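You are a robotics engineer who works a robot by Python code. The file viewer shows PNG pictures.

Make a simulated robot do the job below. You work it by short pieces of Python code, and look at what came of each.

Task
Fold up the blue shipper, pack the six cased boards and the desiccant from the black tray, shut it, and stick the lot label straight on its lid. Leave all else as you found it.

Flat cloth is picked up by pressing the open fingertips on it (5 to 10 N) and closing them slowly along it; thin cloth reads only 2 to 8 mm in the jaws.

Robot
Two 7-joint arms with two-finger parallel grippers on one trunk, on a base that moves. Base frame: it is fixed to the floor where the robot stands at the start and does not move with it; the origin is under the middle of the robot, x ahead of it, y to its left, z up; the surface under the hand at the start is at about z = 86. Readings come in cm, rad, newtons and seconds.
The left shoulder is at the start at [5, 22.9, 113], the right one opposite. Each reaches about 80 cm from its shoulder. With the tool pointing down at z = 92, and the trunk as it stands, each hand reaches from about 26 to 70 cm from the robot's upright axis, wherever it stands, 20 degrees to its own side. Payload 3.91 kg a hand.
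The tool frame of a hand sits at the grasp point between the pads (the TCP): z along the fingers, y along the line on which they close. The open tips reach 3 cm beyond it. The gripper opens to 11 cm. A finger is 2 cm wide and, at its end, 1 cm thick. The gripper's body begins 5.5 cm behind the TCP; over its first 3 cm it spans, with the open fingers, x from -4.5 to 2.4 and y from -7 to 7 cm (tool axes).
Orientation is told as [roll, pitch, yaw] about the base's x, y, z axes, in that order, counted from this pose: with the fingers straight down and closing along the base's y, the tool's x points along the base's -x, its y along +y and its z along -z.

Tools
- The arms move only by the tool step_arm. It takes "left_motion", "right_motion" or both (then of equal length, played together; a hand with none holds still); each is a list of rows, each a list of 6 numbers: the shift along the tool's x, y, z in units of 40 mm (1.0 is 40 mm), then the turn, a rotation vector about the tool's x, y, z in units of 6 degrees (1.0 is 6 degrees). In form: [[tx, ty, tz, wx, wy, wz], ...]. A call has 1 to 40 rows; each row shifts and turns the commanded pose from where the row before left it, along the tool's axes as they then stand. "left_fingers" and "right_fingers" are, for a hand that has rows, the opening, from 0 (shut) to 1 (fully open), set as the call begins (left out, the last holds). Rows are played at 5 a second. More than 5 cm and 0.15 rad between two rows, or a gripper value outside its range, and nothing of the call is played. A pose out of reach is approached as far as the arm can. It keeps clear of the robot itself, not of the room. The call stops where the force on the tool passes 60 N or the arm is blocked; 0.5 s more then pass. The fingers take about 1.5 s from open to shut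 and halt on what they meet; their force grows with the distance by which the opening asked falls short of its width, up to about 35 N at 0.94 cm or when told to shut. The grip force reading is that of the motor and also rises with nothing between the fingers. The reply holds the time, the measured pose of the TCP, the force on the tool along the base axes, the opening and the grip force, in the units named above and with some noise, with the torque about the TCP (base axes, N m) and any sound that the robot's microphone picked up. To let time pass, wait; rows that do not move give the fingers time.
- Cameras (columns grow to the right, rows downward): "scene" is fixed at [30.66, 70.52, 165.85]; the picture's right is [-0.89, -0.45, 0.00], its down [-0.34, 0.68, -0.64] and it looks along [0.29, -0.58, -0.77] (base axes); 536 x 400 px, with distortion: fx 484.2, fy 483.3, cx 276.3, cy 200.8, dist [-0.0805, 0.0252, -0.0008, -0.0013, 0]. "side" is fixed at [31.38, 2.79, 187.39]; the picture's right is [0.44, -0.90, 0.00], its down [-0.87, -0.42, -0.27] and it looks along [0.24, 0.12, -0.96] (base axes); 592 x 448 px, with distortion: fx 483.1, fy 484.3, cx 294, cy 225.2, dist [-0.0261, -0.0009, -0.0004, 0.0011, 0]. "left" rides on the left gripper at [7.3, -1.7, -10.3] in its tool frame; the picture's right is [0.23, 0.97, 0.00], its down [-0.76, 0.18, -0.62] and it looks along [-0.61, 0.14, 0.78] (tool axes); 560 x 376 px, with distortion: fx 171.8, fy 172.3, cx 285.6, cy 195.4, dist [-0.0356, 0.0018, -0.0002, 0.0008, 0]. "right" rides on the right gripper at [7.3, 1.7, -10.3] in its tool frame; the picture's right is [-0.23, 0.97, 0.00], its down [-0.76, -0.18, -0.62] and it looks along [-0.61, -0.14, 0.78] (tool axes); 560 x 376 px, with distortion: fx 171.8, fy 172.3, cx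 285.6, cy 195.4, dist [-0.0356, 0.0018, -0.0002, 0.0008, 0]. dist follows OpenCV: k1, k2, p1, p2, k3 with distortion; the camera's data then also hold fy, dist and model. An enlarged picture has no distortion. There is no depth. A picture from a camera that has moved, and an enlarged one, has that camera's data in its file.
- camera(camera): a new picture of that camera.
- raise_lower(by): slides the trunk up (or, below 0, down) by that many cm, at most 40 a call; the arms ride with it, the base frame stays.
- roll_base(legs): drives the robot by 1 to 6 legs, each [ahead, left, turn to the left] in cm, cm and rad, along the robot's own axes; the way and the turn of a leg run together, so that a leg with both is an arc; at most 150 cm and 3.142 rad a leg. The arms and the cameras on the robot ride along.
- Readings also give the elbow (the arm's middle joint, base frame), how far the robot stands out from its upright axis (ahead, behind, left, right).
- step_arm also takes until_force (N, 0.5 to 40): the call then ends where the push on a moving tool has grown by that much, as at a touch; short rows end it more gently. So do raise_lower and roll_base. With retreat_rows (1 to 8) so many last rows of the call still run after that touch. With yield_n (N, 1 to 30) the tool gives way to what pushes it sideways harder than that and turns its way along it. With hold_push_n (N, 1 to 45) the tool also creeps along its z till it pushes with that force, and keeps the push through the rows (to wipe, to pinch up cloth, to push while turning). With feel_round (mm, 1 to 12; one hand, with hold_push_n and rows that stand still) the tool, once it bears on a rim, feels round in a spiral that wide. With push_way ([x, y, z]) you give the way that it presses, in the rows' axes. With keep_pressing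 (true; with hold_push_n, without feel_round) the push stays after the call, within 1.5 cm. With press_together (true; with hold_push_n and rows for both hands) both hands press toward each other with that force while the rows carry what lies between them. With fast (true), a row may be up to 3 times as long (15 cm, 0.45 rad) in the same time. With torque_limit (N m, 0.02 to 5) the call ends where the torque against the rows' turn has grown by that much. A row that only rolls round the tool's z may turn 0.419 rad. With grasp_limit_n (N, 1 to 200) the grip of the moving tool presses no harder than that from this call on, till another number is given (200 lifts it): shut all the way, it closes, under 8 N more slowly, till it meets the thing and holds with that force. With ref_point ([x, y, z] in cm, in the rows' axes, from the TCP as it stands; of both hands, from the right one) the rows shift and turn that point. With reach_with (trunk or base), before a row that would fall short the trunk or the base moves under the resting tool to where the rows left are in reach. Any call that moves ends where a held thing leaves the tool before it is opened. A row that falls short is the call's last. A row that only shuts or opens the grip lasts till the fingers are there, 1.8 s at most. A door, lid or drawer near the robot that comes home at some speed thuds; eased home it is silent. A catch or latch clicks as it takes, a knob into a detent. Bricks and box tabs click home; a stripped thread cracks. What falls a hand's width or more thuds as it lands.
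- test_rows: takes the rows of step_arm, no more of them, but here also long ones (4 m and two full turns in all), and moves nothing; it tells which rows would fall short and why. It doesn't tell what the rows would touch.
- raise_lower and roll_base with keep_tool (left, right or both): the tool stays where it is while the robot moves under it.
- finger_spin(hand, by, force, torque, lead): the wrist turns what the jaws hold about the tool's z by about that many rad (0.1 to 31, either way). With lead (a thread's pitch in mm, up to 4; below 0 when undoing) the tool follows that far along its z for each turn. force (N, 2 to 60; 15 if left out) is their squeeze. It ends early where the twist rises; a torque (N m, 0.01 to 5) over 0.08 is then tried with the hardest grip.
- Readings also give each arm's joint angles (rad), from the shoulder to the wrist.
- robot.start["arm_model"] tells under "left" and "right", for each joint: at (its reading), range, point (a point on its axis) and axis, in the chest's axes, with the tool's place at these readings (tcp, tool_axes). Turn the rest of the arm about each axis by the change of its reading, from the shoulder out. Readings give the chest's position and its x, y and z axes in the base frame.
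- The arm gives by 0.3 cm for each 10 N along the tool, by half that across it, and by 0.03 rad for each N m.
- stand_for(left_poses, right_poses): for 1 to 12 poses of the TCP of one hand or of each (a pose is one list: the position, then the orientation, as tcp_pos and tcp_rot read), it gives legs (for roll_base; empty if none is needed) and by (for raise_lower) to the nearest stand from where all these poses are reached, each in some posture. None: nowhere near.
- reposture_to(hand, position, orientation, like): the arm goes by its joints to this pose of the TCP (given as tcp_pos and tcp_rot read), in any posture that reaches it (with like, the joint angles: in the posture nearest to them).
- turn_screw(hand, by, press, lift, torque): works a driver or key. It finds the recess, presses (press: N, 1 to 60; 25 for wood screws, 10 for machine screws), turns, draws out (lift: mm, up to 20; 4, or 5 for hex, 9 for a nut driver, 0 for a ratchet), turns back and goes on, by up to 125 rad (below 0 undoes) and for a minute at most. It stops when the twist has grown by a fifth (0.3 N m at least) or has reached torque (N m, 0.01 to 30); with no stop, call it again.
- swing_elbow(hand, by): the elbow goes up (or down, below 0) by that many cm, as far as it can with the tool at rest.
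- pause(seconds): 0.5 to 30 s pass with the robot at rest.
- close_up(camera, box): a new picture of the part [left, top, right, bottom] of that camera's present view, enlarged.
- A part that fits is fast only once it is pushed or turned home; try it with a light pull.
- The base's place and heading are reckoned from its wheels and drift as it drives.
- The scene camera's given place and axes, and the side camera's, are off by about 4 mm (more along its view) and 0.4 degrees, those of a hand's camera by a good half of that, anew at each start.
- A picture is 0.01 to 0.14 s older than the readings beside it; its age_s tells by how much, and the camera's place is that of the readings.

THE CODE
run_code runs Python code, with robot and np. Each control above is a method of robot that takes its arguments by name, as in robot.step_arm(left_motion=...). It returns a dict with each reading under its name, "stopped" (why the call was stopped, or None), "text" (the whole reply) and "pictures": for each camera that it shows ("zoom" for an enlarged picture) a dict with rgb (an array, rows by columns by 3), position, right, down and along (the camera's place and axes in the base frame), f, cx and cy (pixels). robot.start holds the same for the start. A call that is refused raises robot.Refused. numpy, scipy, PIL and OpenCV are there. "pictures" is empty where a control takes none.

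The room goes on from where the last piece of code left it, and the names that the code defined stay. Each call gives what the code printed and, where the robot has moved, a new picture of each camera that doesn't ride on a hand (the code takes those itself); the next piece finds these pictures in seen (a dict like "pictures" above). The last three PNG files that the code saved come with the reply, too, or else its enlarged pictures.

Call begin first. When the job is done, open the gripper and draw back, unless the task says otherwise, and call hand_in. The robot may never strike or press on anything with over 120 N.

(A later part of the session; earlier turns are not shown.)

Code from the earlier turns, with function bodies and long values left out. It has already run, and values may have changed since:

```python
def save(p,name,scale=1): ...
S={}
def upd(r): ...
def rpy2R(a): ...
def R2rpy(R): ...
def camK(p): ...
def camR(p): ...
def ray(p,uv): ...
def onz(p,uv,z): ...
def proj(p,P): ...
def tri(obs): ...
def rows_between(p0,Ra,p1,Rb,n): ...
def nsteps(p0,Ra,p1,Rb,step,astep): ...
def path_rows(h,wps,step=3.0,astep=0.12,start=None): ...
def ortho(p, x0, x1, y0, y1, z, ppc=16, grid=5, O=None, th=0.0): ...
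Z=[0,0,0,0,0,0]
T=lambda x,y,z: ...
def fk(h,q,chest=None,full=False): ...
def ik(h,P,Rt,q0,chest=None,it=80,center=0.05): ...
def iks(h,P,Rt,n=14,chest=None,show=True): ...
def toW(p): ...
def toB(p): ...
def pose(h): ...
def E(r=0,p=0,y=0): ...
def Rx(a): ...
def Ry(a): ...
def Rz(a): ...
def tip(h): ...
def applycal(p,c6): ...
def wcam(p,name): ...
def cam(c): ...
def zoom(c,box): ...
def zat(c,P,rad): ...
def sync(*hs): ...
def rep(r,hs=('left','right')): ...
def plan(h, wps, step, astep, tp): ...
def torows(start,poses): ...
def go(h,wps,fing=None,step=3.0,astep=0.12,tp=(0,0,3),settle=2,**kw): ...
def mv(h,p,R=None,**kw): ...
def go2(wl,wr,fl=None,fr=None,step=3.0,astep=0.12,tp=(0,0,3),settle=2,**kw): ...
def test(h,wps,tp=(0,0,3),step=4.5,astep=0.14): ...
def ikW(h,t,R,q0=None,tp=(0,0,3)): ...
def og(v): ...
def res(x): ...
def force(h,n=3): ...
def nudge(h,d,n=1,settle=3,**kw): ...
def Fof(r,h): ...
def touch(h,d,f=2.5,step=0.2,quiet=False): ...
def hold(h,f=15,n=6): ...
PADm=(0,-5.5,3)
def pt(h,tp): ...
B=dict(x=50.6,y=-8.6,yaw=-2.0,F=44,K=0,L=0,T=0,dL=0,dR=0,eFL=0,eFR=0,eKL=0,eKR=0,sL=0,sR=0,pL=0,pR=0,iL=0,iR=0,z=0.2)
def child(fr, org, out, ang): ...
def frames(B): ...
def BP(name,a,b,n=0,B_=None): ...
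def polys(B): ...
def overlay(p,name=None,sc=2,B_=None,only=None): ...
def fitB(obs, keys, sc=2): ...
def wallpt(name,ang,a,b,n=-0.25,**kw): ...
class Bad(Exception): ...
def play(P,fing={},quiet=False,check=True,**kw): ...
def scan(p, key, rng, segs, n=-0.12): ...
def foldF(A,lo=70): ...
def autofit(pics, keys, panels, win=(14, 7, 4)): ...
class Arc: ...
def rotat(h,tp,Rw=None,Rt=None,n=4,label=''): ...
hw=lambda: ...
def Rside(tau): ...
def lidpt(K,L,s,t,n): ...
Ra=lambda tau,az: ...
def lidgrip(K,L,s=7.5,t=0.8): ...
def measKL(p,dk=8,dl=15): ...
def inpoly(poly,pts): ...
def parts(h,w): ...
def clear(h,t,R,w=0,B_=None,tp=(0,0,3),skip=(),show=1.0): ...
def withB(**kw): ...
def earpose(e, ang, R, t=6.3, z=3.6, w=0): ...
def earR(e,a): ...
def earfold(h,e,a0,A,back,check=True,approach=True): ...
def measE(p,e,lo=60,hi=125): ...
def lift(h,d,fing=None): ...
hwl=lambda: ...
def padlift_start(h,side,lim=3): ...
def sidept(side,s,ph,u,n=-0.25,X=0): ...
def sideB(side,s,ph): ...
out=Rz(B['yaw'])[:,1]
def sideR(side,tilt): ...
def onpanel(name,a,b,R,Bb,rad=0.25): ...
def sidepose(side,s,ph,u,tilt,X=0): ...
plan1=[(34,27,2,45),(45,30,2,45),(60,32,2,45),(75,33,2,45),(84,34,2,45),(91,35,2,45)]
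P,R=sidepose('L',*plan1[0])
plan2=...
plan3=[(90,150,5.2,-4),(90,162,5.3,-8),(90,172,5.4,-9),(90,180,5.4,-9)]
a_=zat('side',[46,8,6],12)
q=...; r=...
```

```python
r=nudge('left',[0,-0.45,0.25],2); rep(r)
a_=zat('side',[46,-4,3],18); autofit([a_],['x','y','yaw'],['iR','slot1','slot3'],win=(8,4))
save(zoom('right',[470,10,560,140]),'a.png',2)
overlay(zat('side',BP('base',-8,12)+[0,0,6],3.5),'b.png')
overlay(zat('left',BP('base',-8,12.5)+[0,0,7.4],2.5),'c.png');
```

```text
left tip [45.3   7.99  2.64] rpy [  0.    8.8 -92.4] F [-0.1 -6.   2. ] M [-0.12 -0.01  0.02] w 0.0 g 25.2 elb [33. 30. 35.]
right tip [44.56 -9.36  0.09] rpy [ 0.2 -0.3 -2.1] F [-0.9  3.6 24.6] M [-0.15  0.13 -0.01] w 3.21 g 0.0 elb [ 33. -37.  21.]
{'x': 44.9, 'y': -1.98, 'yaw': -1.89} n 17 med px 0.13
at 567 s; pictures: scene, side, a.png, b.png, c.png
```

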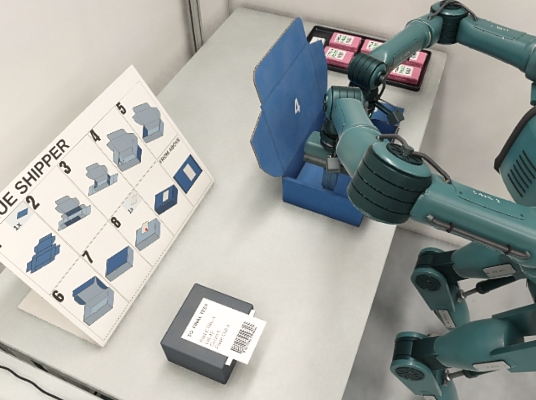

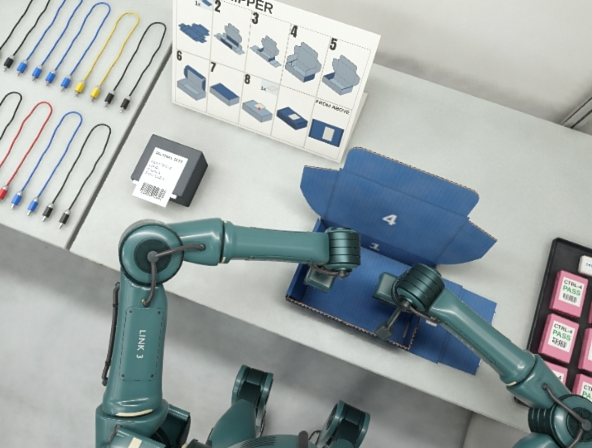

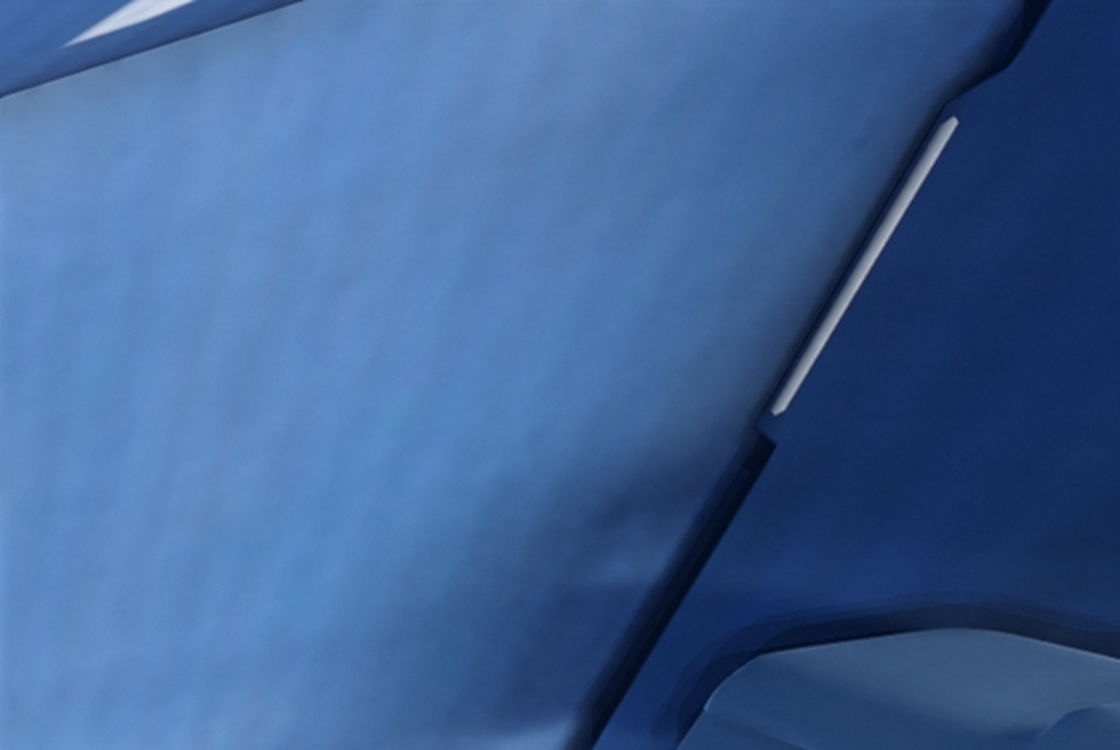

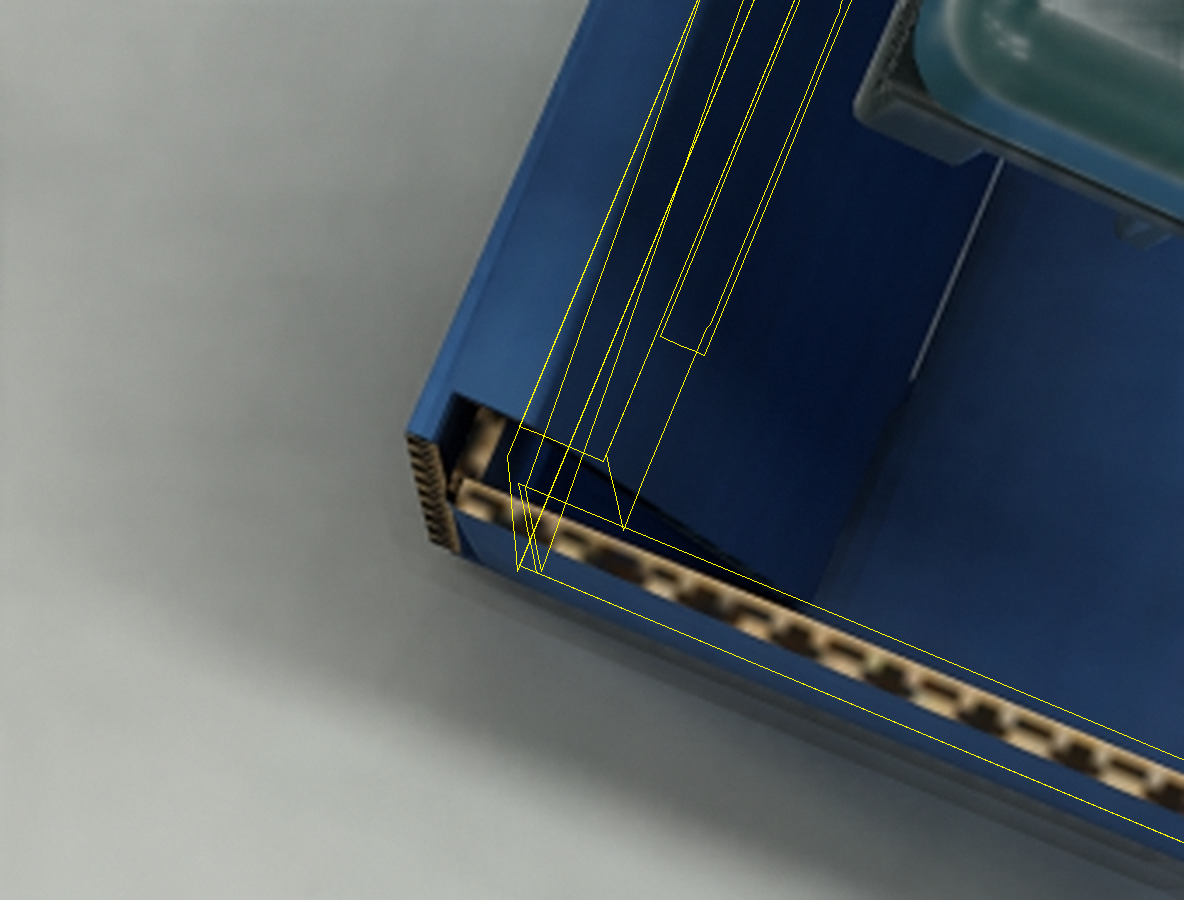

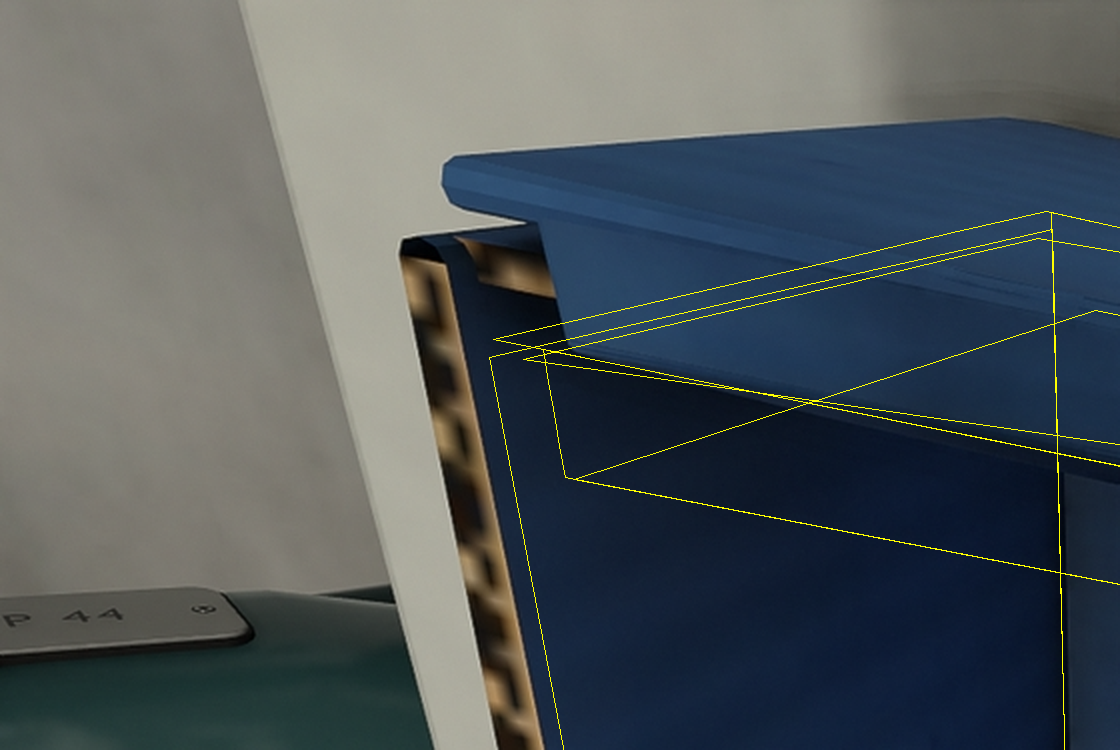

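```python
r=hold('right',40,8)
def snd(r): return [l for l in r['text'].split('\n') if any(k in l for k in('click','sound','heard','microphone'))]
for i in range(12):
    r=nudge('left',out*0.25+[0,0,0.04],1); F=Fof(r,'left'); print(tip('left').round(2),F.round(1),tip('right').round(2),Fof(r,'right').round(1),snd(r))
    if snd(r) or np.linalg.norm(F)>30: break
save(zoom('right',[400,0,560,260]),'a.png',2)
```

```text
right tip [44.56 -9.35  0.08] rpy [ 0.3 -0.3 -2.2] F [-3.8  2.3 38.5] M [-0.26  0.23 -0.03] w 3.21 g 0.1 elb [ 32. -37.  21.]
[45.22  8.23  2.8 ] [-0.4 -8.4  2.7] [44.56 -9.35  0.08] [-3.7  2.7 39.8] []
[45.36  8.2   2.98] [ -0.6 -12.    3.6] [44.56 -9.35  0.08] [-3.5  3.5 39.4] []
[45.32  8.33  3.05] [ -0.  -15.6   4.9] [44.56 -9.35  0.08] [-3.2  4.2 39.6] []
[45.33  8.35  3.07] [ -0.9 -18.9   5.5] [44.57 -9.34  0.08] [-3.5  4.9 39.7] []
[45.26  8.27  3.34] [ -1.2 -21.9   7.3] [44.57 -9.34  0.08] [-3.   5.1 39.6] []
[45.35  8.69  3.33] [ -0.6 -22.9   6.8] [44.68 -9.2   0.27] [-1. 10. 39.] []
[45.26  8.75  3.46] [ -0.8 -25.7   7.4] [44.69 -9.19  0.27] [-0.5 10.7 38.6] []
[45.19  8.66  3.45] [ -0.5 -30.    8.8] [44.69 -9.19  0.27] [ 0.2 12.2 38.2] []
at 576 s; pictures: scene, side, a.png
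```

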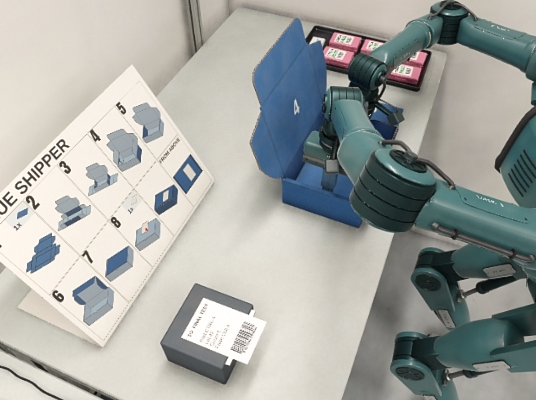

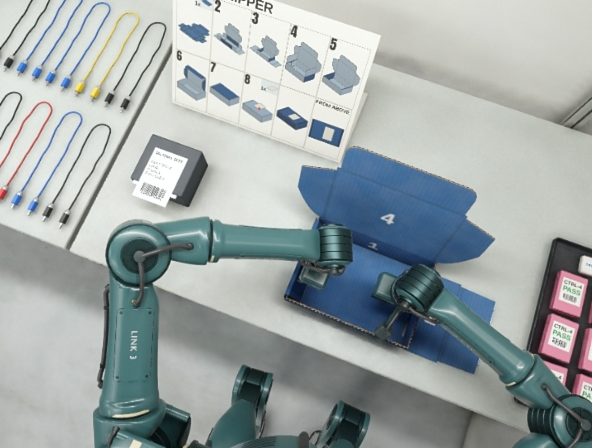

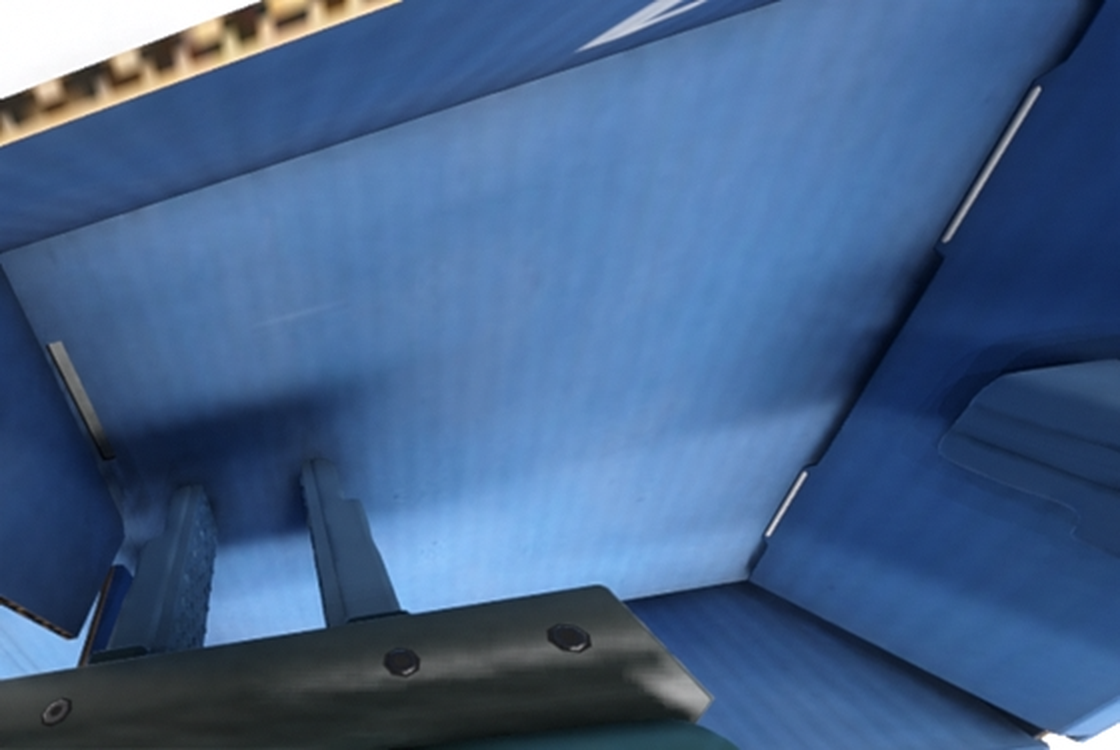

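```python
for i in range(6):
    r=nudge('left',-out*0.35,1); F=Fof(r,'left'); print(tip('left').round(2),F.round(1))
    if np.linalg.norm(F)<8: break
B['y']+=0.9
a_=zat('side',[46,-4,3],18); c_=zoom('right',[130,0,560,290])
B.update(sideB('L',90,163))
autofit([a_,c_],['x','y','yaw'],['iR','slot1','slot3'],win=(10,6,3))
overlay(a_,'b.png'); z_=zoom('right',[440,10,560,220]); overlay(z_,'a.png')
l_=zat('left',BP('base',-8,12.5)+[0,0,7.4],2.5); overlay(l_,'c.png');
```

```text
[45.2   8.67  3.46] [ -1.3 -24.8   8.1]
[45.17  8.91  3.31] [ -0.4 -19.4   6.7]
[45.31  8.62  3.2 ] [ -0.3 -12.7   4.8]
[45.4   8.59  3.01] [-0.4 -7.4  2.3]
{'x': 44.9, 'y': -1.05, 'yaw': -1.53} n 37 med px 0.49
at 579 s; pictures: scene, side, b.png, a.png, c.png
```

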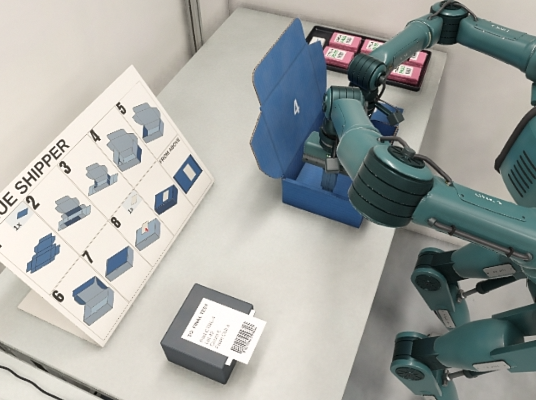

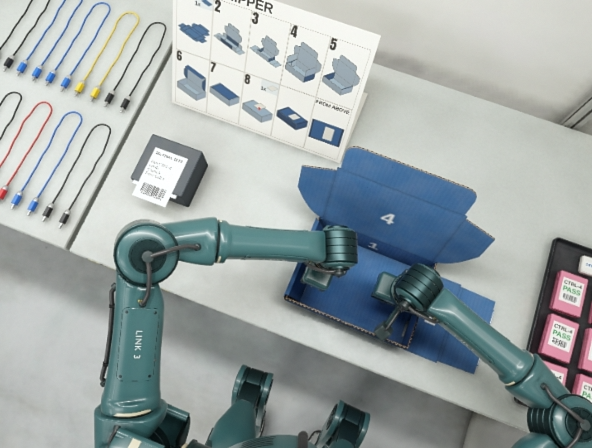

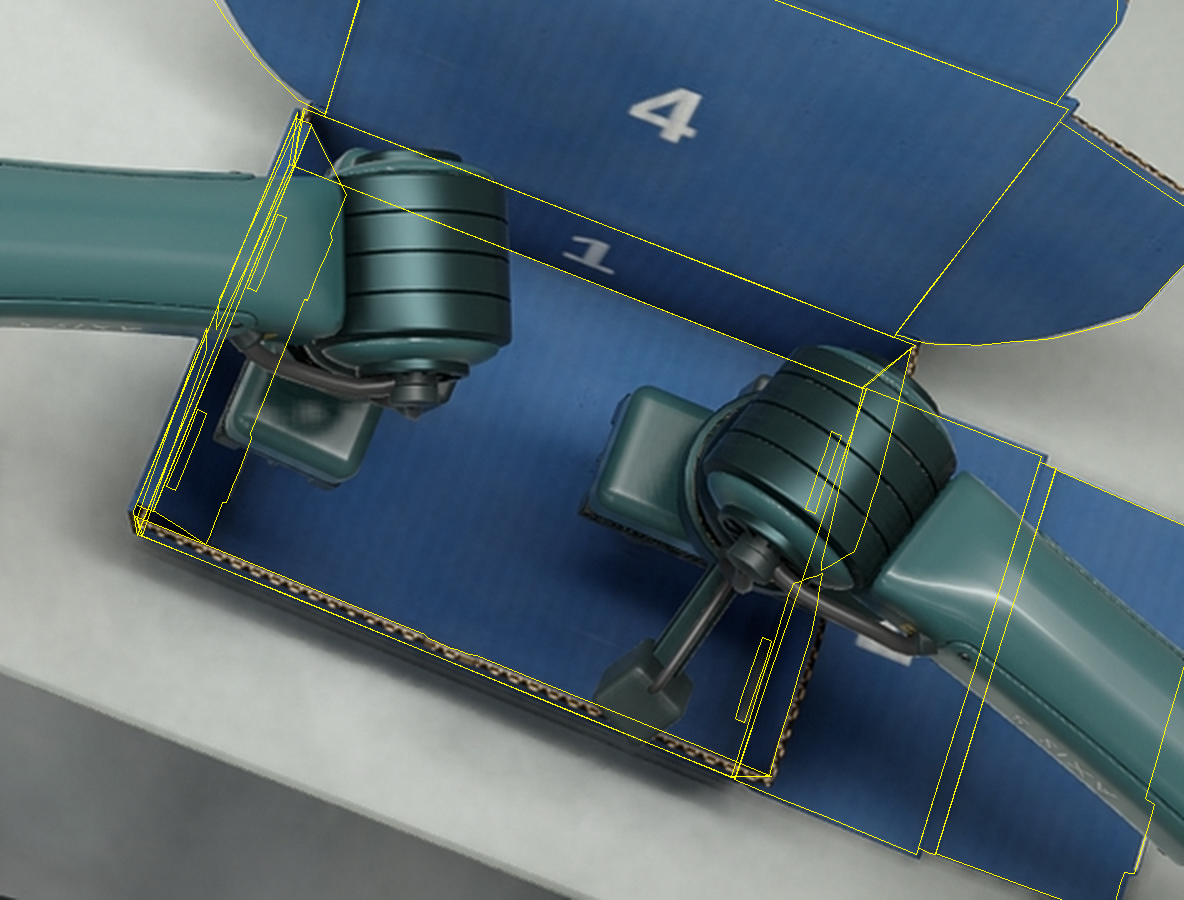

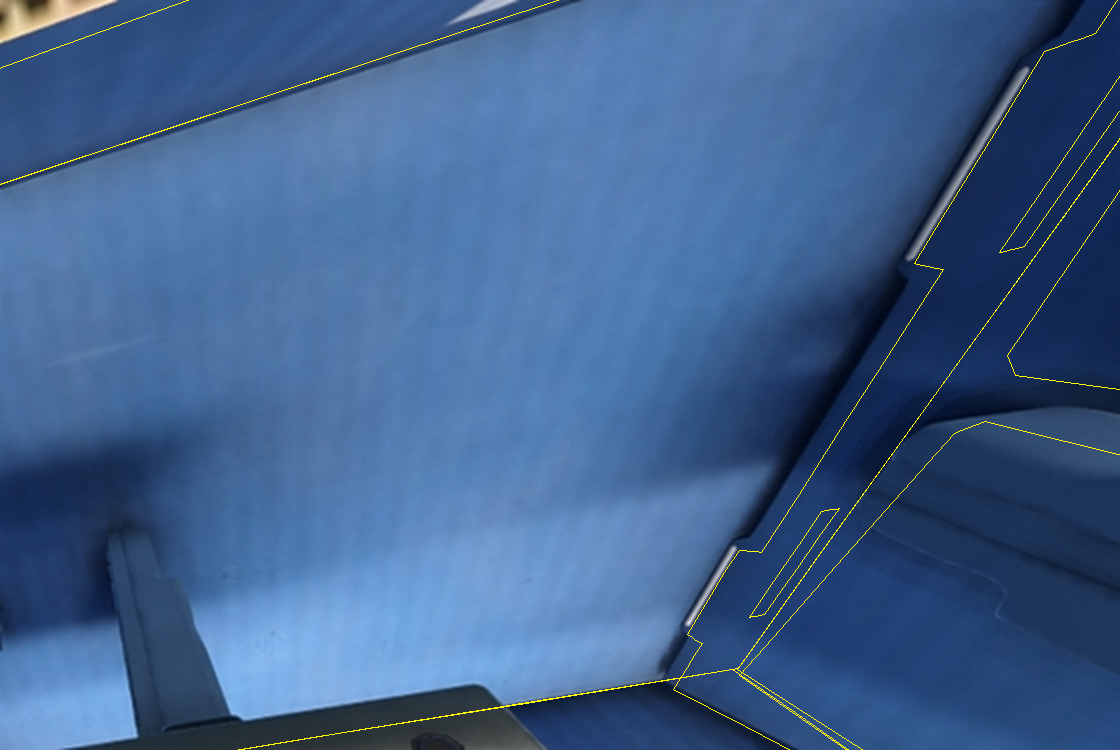

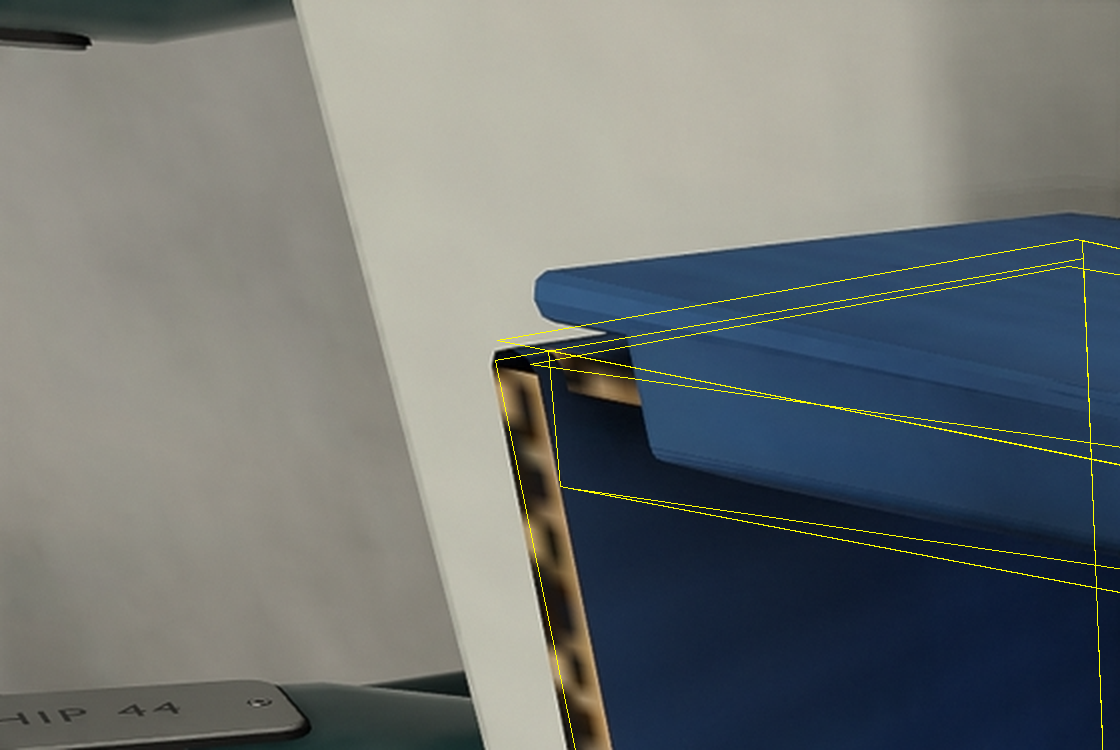

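```python
for i in range(2):
    r=nudge('left',-out*0.3,1); F=Fof(r,'left'); print(tip('left').round(2),F.round(1))
sync('left')
for q in [(90,150,5.0,-4),(90,135,5.0,2),(90,120,5.0,8),(88,105,5,14),(85,90,5,20),(80,75,5,25)]:
    r=go('left',[sidepose('L',*q)],step=0.6,astep=0.06,settle=3,quiet=True); F=Fof(r,'left'); print(q,tip('left').round(2),F.round(1))
    if np.linalg.norm(F)<0.3: break
r=go('left',[(tip('left')+[0,0,6],None),([44,24,20],sideR('L',0))])
r=hold('right',25,4)
B.update(sideB('L',75,110))
a_=zat('side',[46,6,5],10); overlay(a_,'a.png'); b_=zat('scene',[46,8,5],11); overlay(b_,'b.png'); overlay(cam('left'),'c.png');
```

```text
[45.24  8.57  2.91] [ 0.2 -1.1  0.2]
[45.28  8.15  3.01] [-0.1 -1.   0.2]
(90, 150, 5.0, -4) [45.04  7.64  3.9 ] [-0.3 -0.8  0.6]
(90, 135, 5.0, 2) [45.18  6.86  4.84] [ 0.4 -0.3  0.6]
(90, 120, 5.0, 8) [45.06  6.4   5.98] [0.1 0.1 0.2]
left tip [44.4  24.03 19.62] rpy [  0.1  -0.4 -91.7] F [-0.1  0.2 -0.2] M [0.02 0.02 0.  ] w 0.0 g 25.5 elb [23. 44. 38.]
right tip [44.68 -9.21  0.27] rpy [ 0.3 -0.4 -2.2] F [ 0.4  8.2 28.2] M [-0.12  0.06  0.04] w 3.21 g 0.0 elb [ 32. -37.  21.]
at 590 s; pictures: scene, side, a.png, b.png, c.png
```

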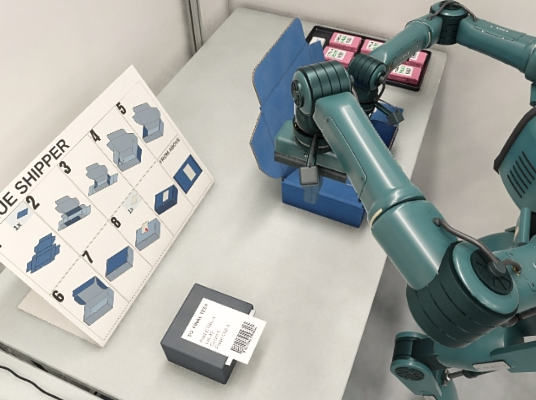

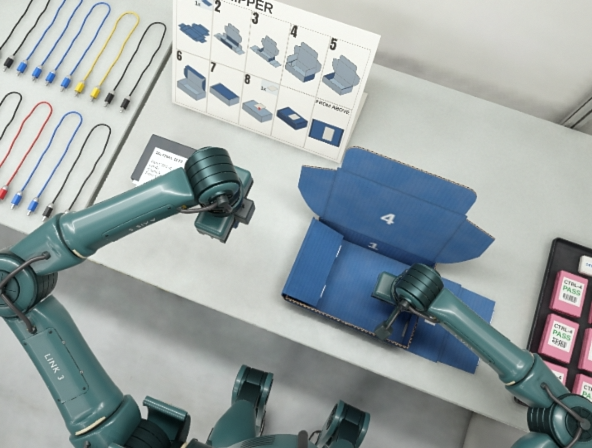

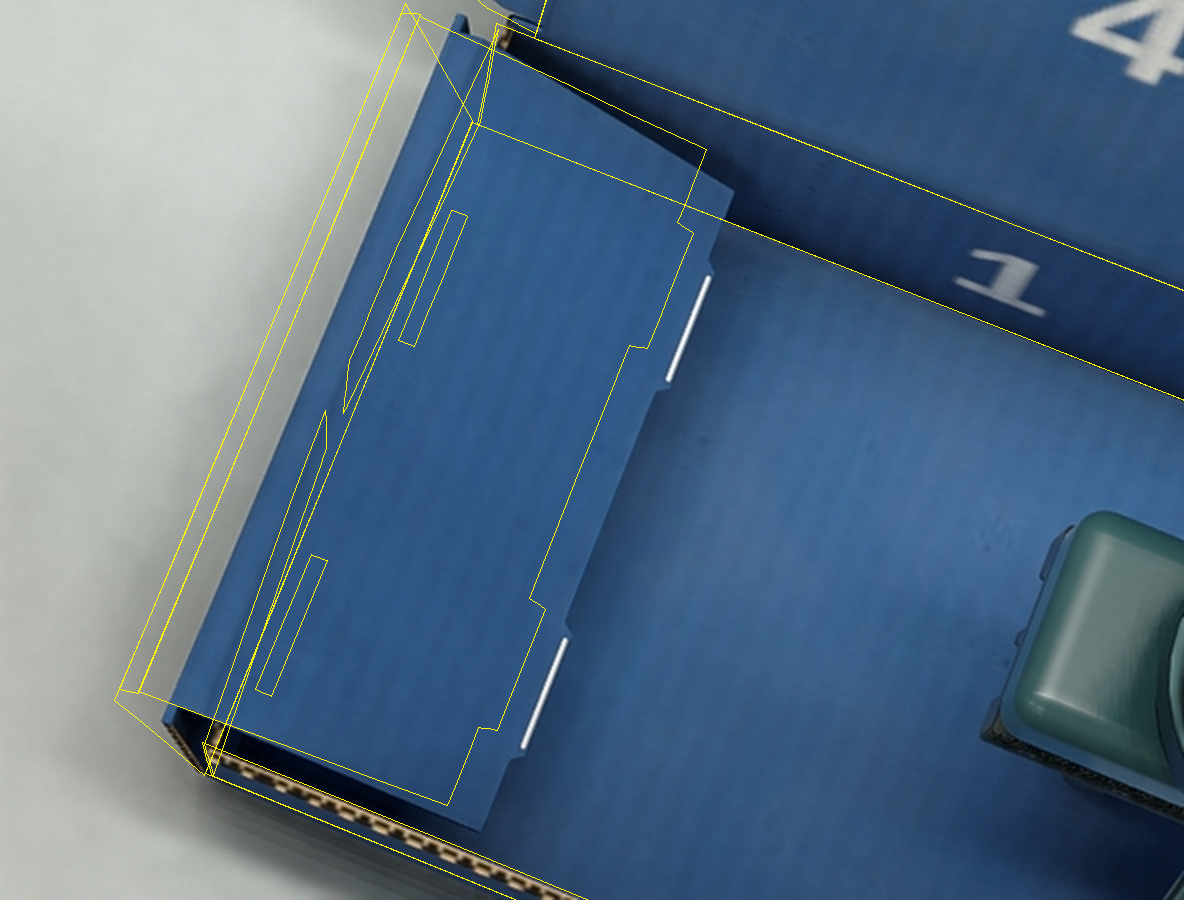

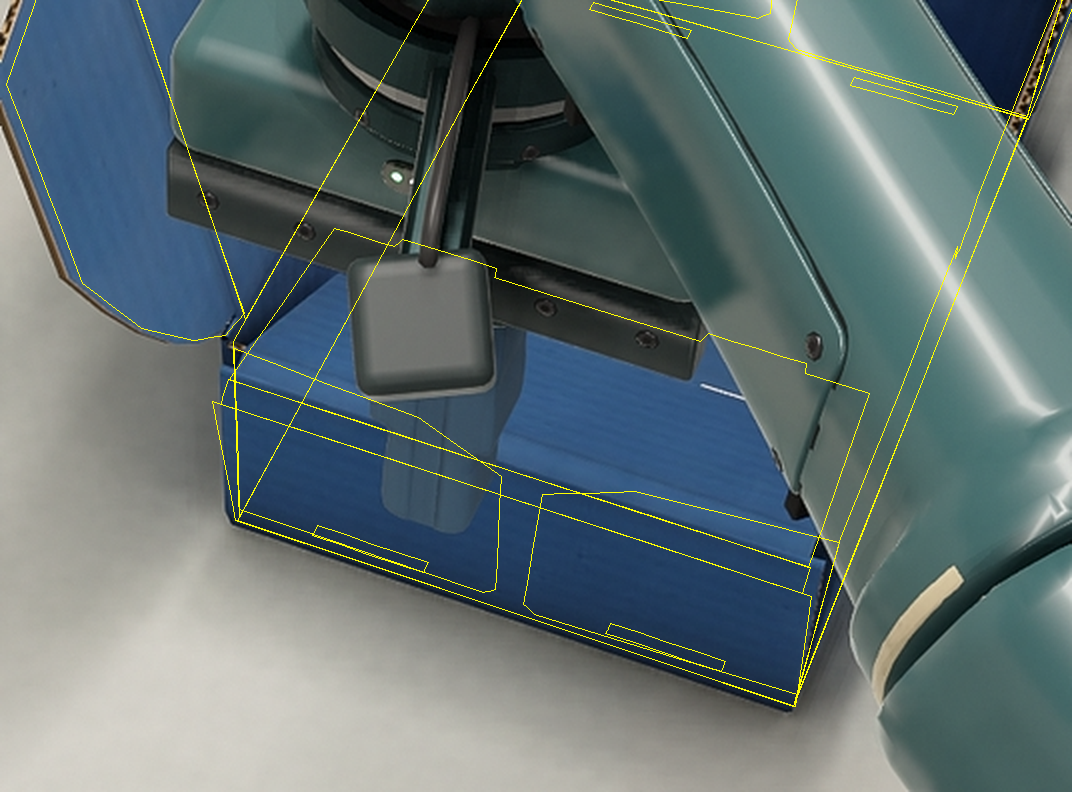

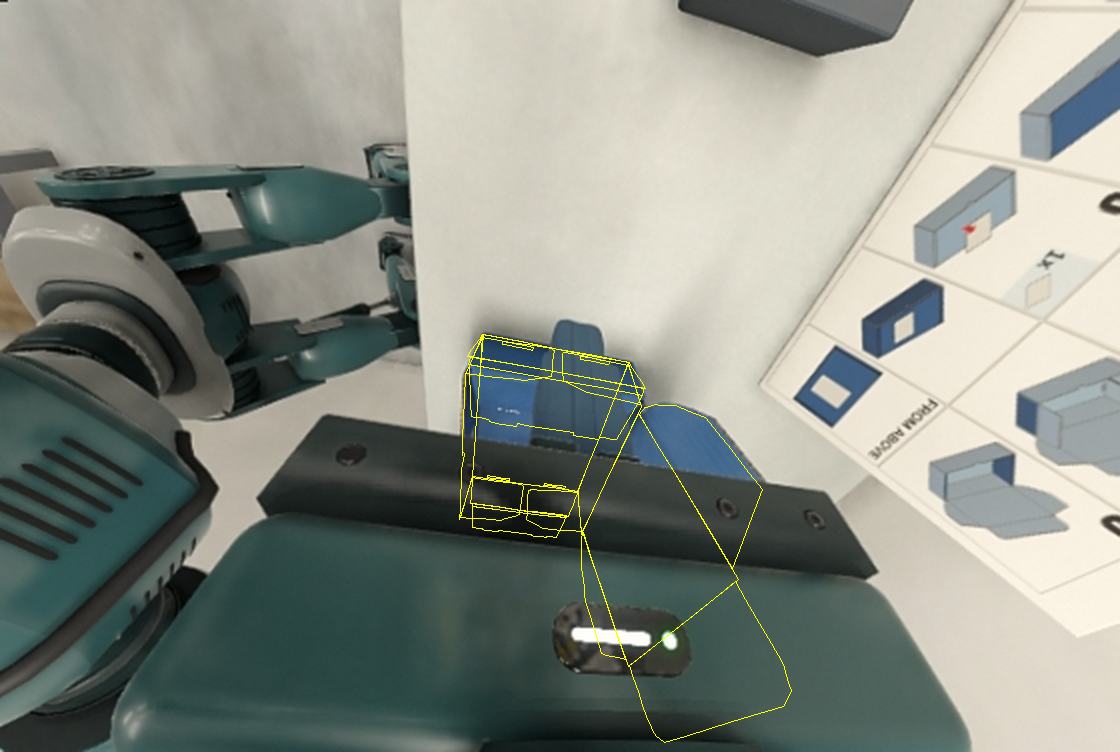

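```python
B.update(sL=82,pL=70,iL=55)
fitB([(a_,'iL',7,7.8,(734,192)),(a_,'iL',7,-7.8,(482,831)),(a_,'sL',7.45,-8.4,(172,724)),(a_,'sL',7.45,8.4,(466,18))],['sL','iL'])
r=go('left',[([44,27,17],E(0,0,180)),([44,27,17],E(0,0,90)),([45,20,14],Rz(B['yaw'])@E())],fing=1.0,astep=0.14); sync('left')
Rv=Rz(B['yaw'])@E(); out=Rz(B['yaw'])[:,1]
def pin(side,s,ph,u,dz=0): return sidept(side,s,ph,u,-0.3)+[0,0,dz]
pl=[(84,112,5.8,0),(86,126,5.9,0),(88,137,6.1,0),(89,147,6.4,0),(89,155,6.9,-0.2),(89,159,7.0,-0.45)]
for q in pl: print(q,pin('L',*q).round(2),clear('left',pin('L',*q),Rv,11,sideB('L',q[0],max(q[1],125)),tp=PADm,skip=('iL','base'),show=0.8))
r=go('left',[(pin('L',*pl[0])+[0,0,4],Rv),(pin('L',*pl[0]),Rv)],tp=PADm,step=1.5)
for q in pl[1:]:
    r=go('left',[(pin('L',*q),Rv)],tp=PADm,step=0.4,settle=3,quiet=True); F=Fof(r,'left'); print(q,pt('left',PADm).round(2),F.round(1))
    if np.linalg.norm(F)>6: break
B.update(sideB('L',q[0],q[1]))
z_=zat('left',BP('base',-4,11)+[0,0,3],7); save(z_,'a.png',2); overlay(z_,'b.png');
```

```text
{'sL': 85.65, 'iL': 49.99} res cm [0.02 0.07 0.04 0.13]
left tip [45.28 20.04 13.77] rpy [-0.2  0.1 -1.8] F [-0.3 -0.1  0.2] M [ 0.01 -0.01 -0.01] w 11.01 g 0.0 elb [27. 43. 31.]
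(84, 112, 5.8, 0) [45.09  6.23  6.75] []
(86, 126, 5.9, 0) [45.1   6.4   5.12] []
(88, 137, 6.1, 0) [45.11  6.74  3.82] []
(89, 147, 6.4, 0) [45.12  7.28  2.72] []
(89, 155, 6.9, -0.2) [45.14  7.8   1.54] []
(89, 159, 7.0, -0.45) [45.15  8.19  0.96] []
left tip [45.16 11.71  6.78] rpy [-0.2  0.1 -1.8] F [-0.   0.  -0.3] M [-0.04  0.    0.01] w 11.01 g 0.2 elb [31. 38. 28.]
(86, 126, 5.9, 0) [44.84  6.39  5.12] [ 0.3 -0.   1.1]
(88, 137, 6.1, 0) [44.85  6.72  3.78] [ 0.8 -1.2  0.7]
(89, 147, 6.4, 0) [45.11  7.29  2.68] [ 0.1 -0.4  0.7]
(89, 155, 6.9, -0.2) [44.94  7.84  1.52] [-0.1 -0.7  0.7]
(89, 159, 7.0, -0.45) [45.05  8.22  1.06] [-0.  -0.5  0.9]
at 608 s; pictures: scene, side, a.png, b.png
```

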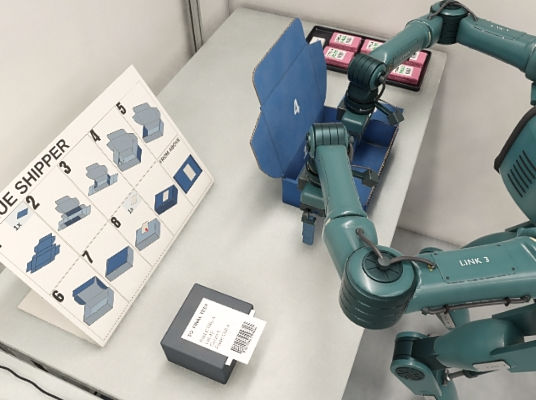

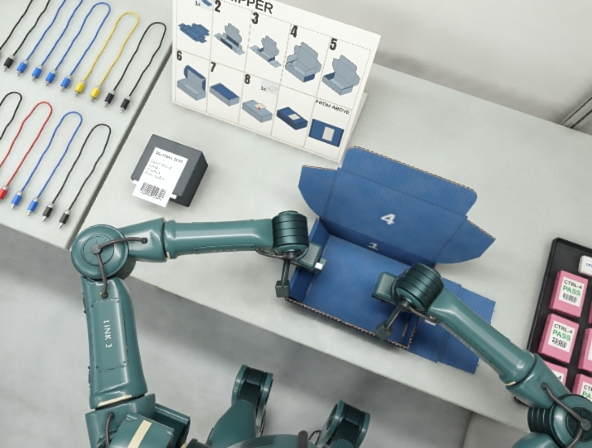

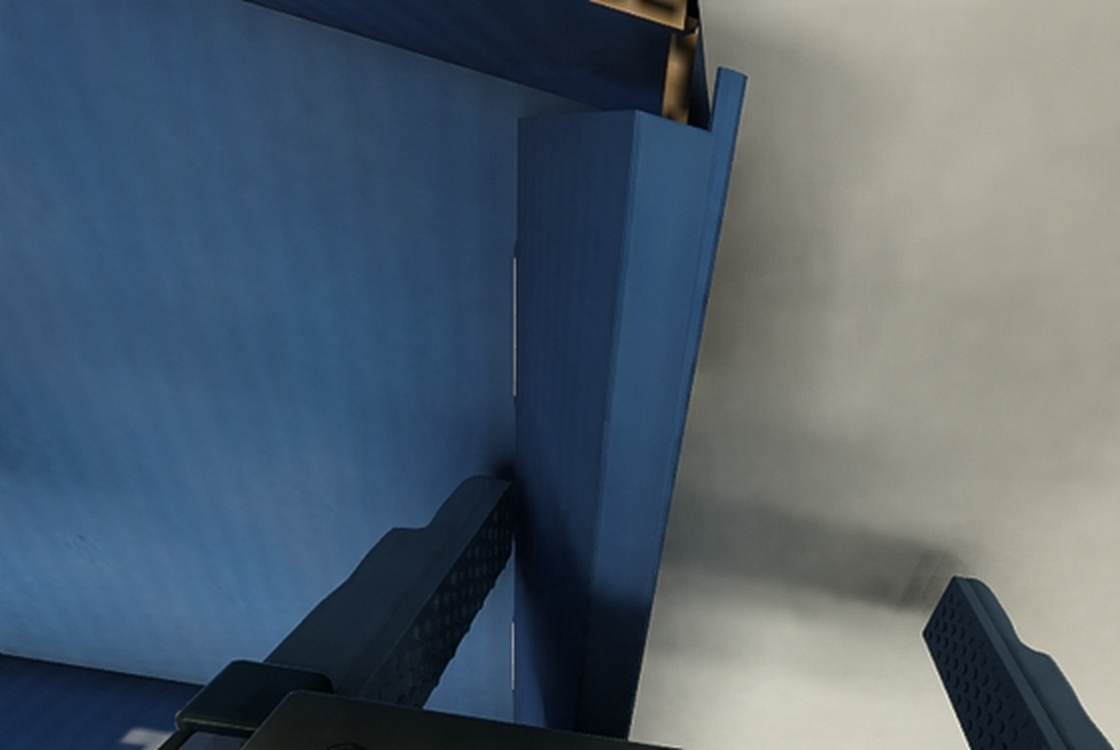

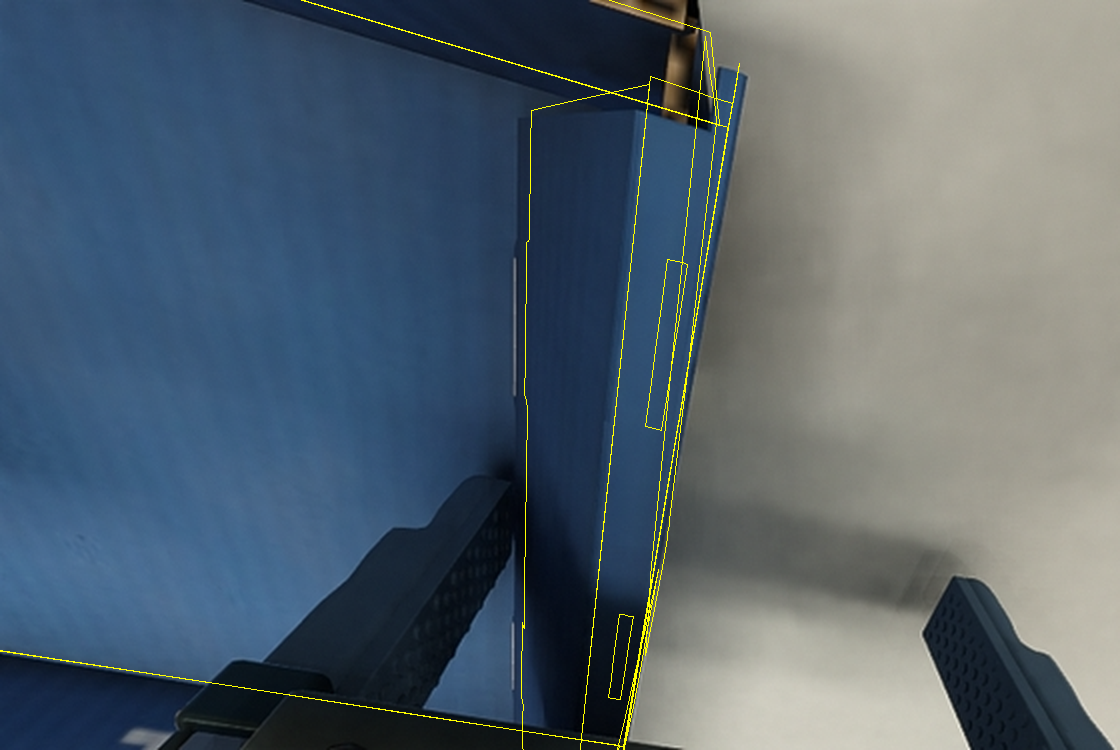

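```python
def pinch_in(h,side,wend=4.0):
    s=1 if side=='L' else -1; o=s*Rz(B['yaw'])[:,1]; w=11.0
    while w>wend+0.01:
        dw=min(1.5,w-wend); w-=dw
        r=nudge(h,-o*dw/2,1,settle=1)
        r=go(h,[(None,None,1)],fing=w/11,settle=3,quiet=True); print(round(w,2),S[h+'_grip_width'],pt(h,(0,-s*S[h+'_grip_width']/2,3)).round(2),Fof(r,h).round(1),r[h+'_grip_force'])
r=nudge('left',[0.1,0,-0.45],2); print(pt('left',PADm).round(2),Fof(r,'left').round(1))
pinch_in('left','L',4.2)
z_=zat('left',BP('base',-3,11.5)+[0,0,3],7); save(z_,'a.png',2)
```

```text
[45.02  8.2   0.47] [-0.3 -0.6  0.5]
9.5 9.52 [45.09  8.24  0.44] [-0.3 -1.4 -0.9] 0.6
8.0 8.06 [45.08  8.25  0.41] [ 0.  -1.6 -1.1] 0.3
6.5 6.52 [44.95  8.24  0.58] [ 0.1 -1.8 -1. ] 0.8
5.0 5.05 [45.03  8.18  0.55] [-0.4 -1.4 -0.8] 1.0
4.2 4.22 [45.01  8.28  0.47] [ 0.2 -1.4 -0.6] 0.9
at 618 s; pictures: scene, side, a.png
```

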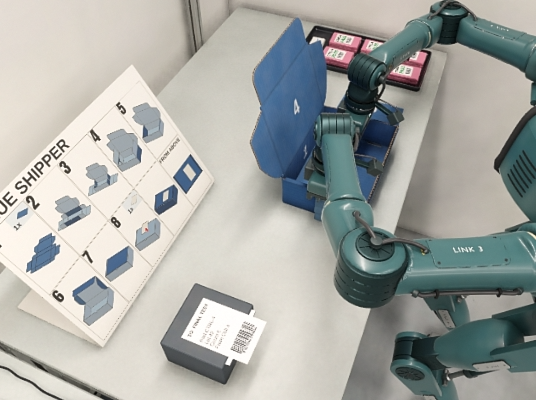

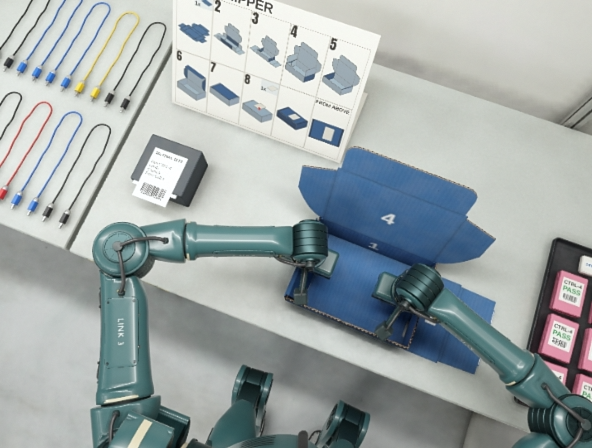

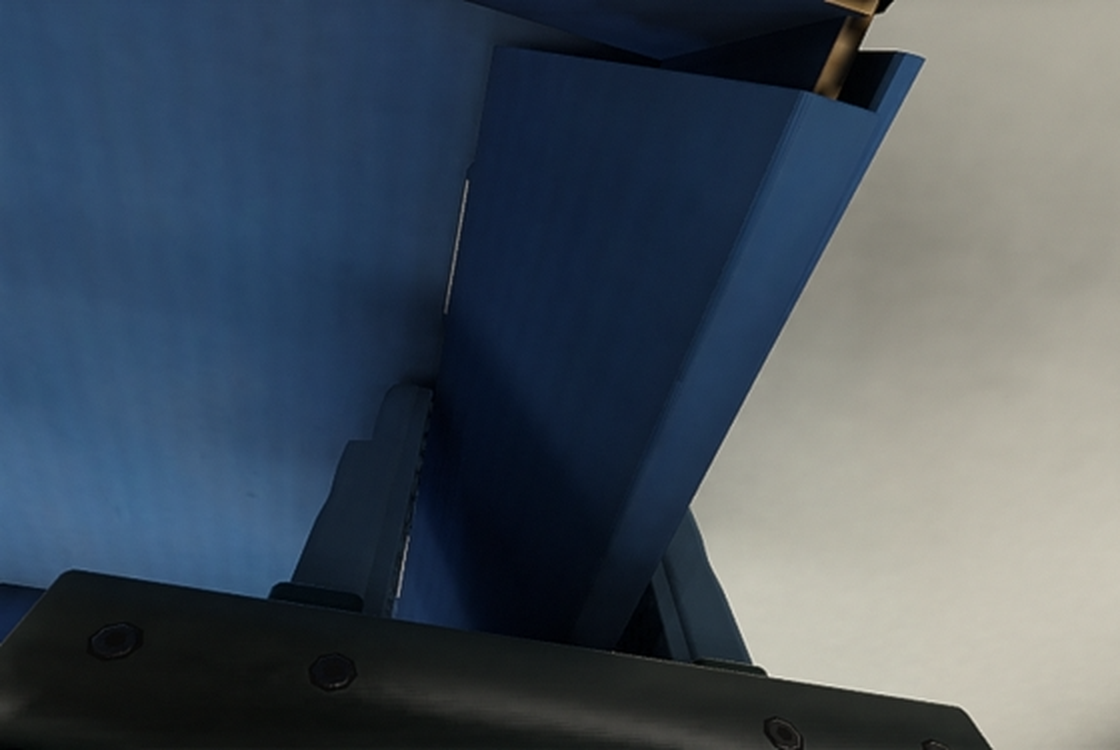

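```python
lift('right',[0,0,2.5]); print(tip('right'))
for lim in (10,20,35):
    r=upd(robot.step_arm(left_motion=[Z]*8,left_fingers=0.0,grasp_limit_n=lim)); rep(r,('left',))
    if r['left_grip_width']<1.3: break
z_=zat('left',BP('base',-3,11)+[0,0,3],7); save(z_,'a.png',2)
```

```text
[44.64723305 -9.78994926  1.240027  ]
left tip [45.26 10.28  0.45] rpy [-0.5 -0.1 -1.5] F [ 0.1 -0.   0.6] M [-0.28 -0.17  0.06] w 2.91 g 7.8 elb [32. 37. 25.]
left tip [45.08 10.29  0.5 ] rpy [-0.7 -0.1 -1.4] F [0.2 0.3 1.1] M [-0.54  0.08  0.05] w 2.23 g 18.5 elb [32. 37. 26.]
left tip [45.16 10.46  0.34] rpy [ 0.2  0.1 -1.3] F [-0.1  0.3  0.6] M [-0.05 -0.01 -0.01] w 0.87 g 34.7 elb [32. 37. 26.]
at 627 s; pictures: scene, side, a.png
```

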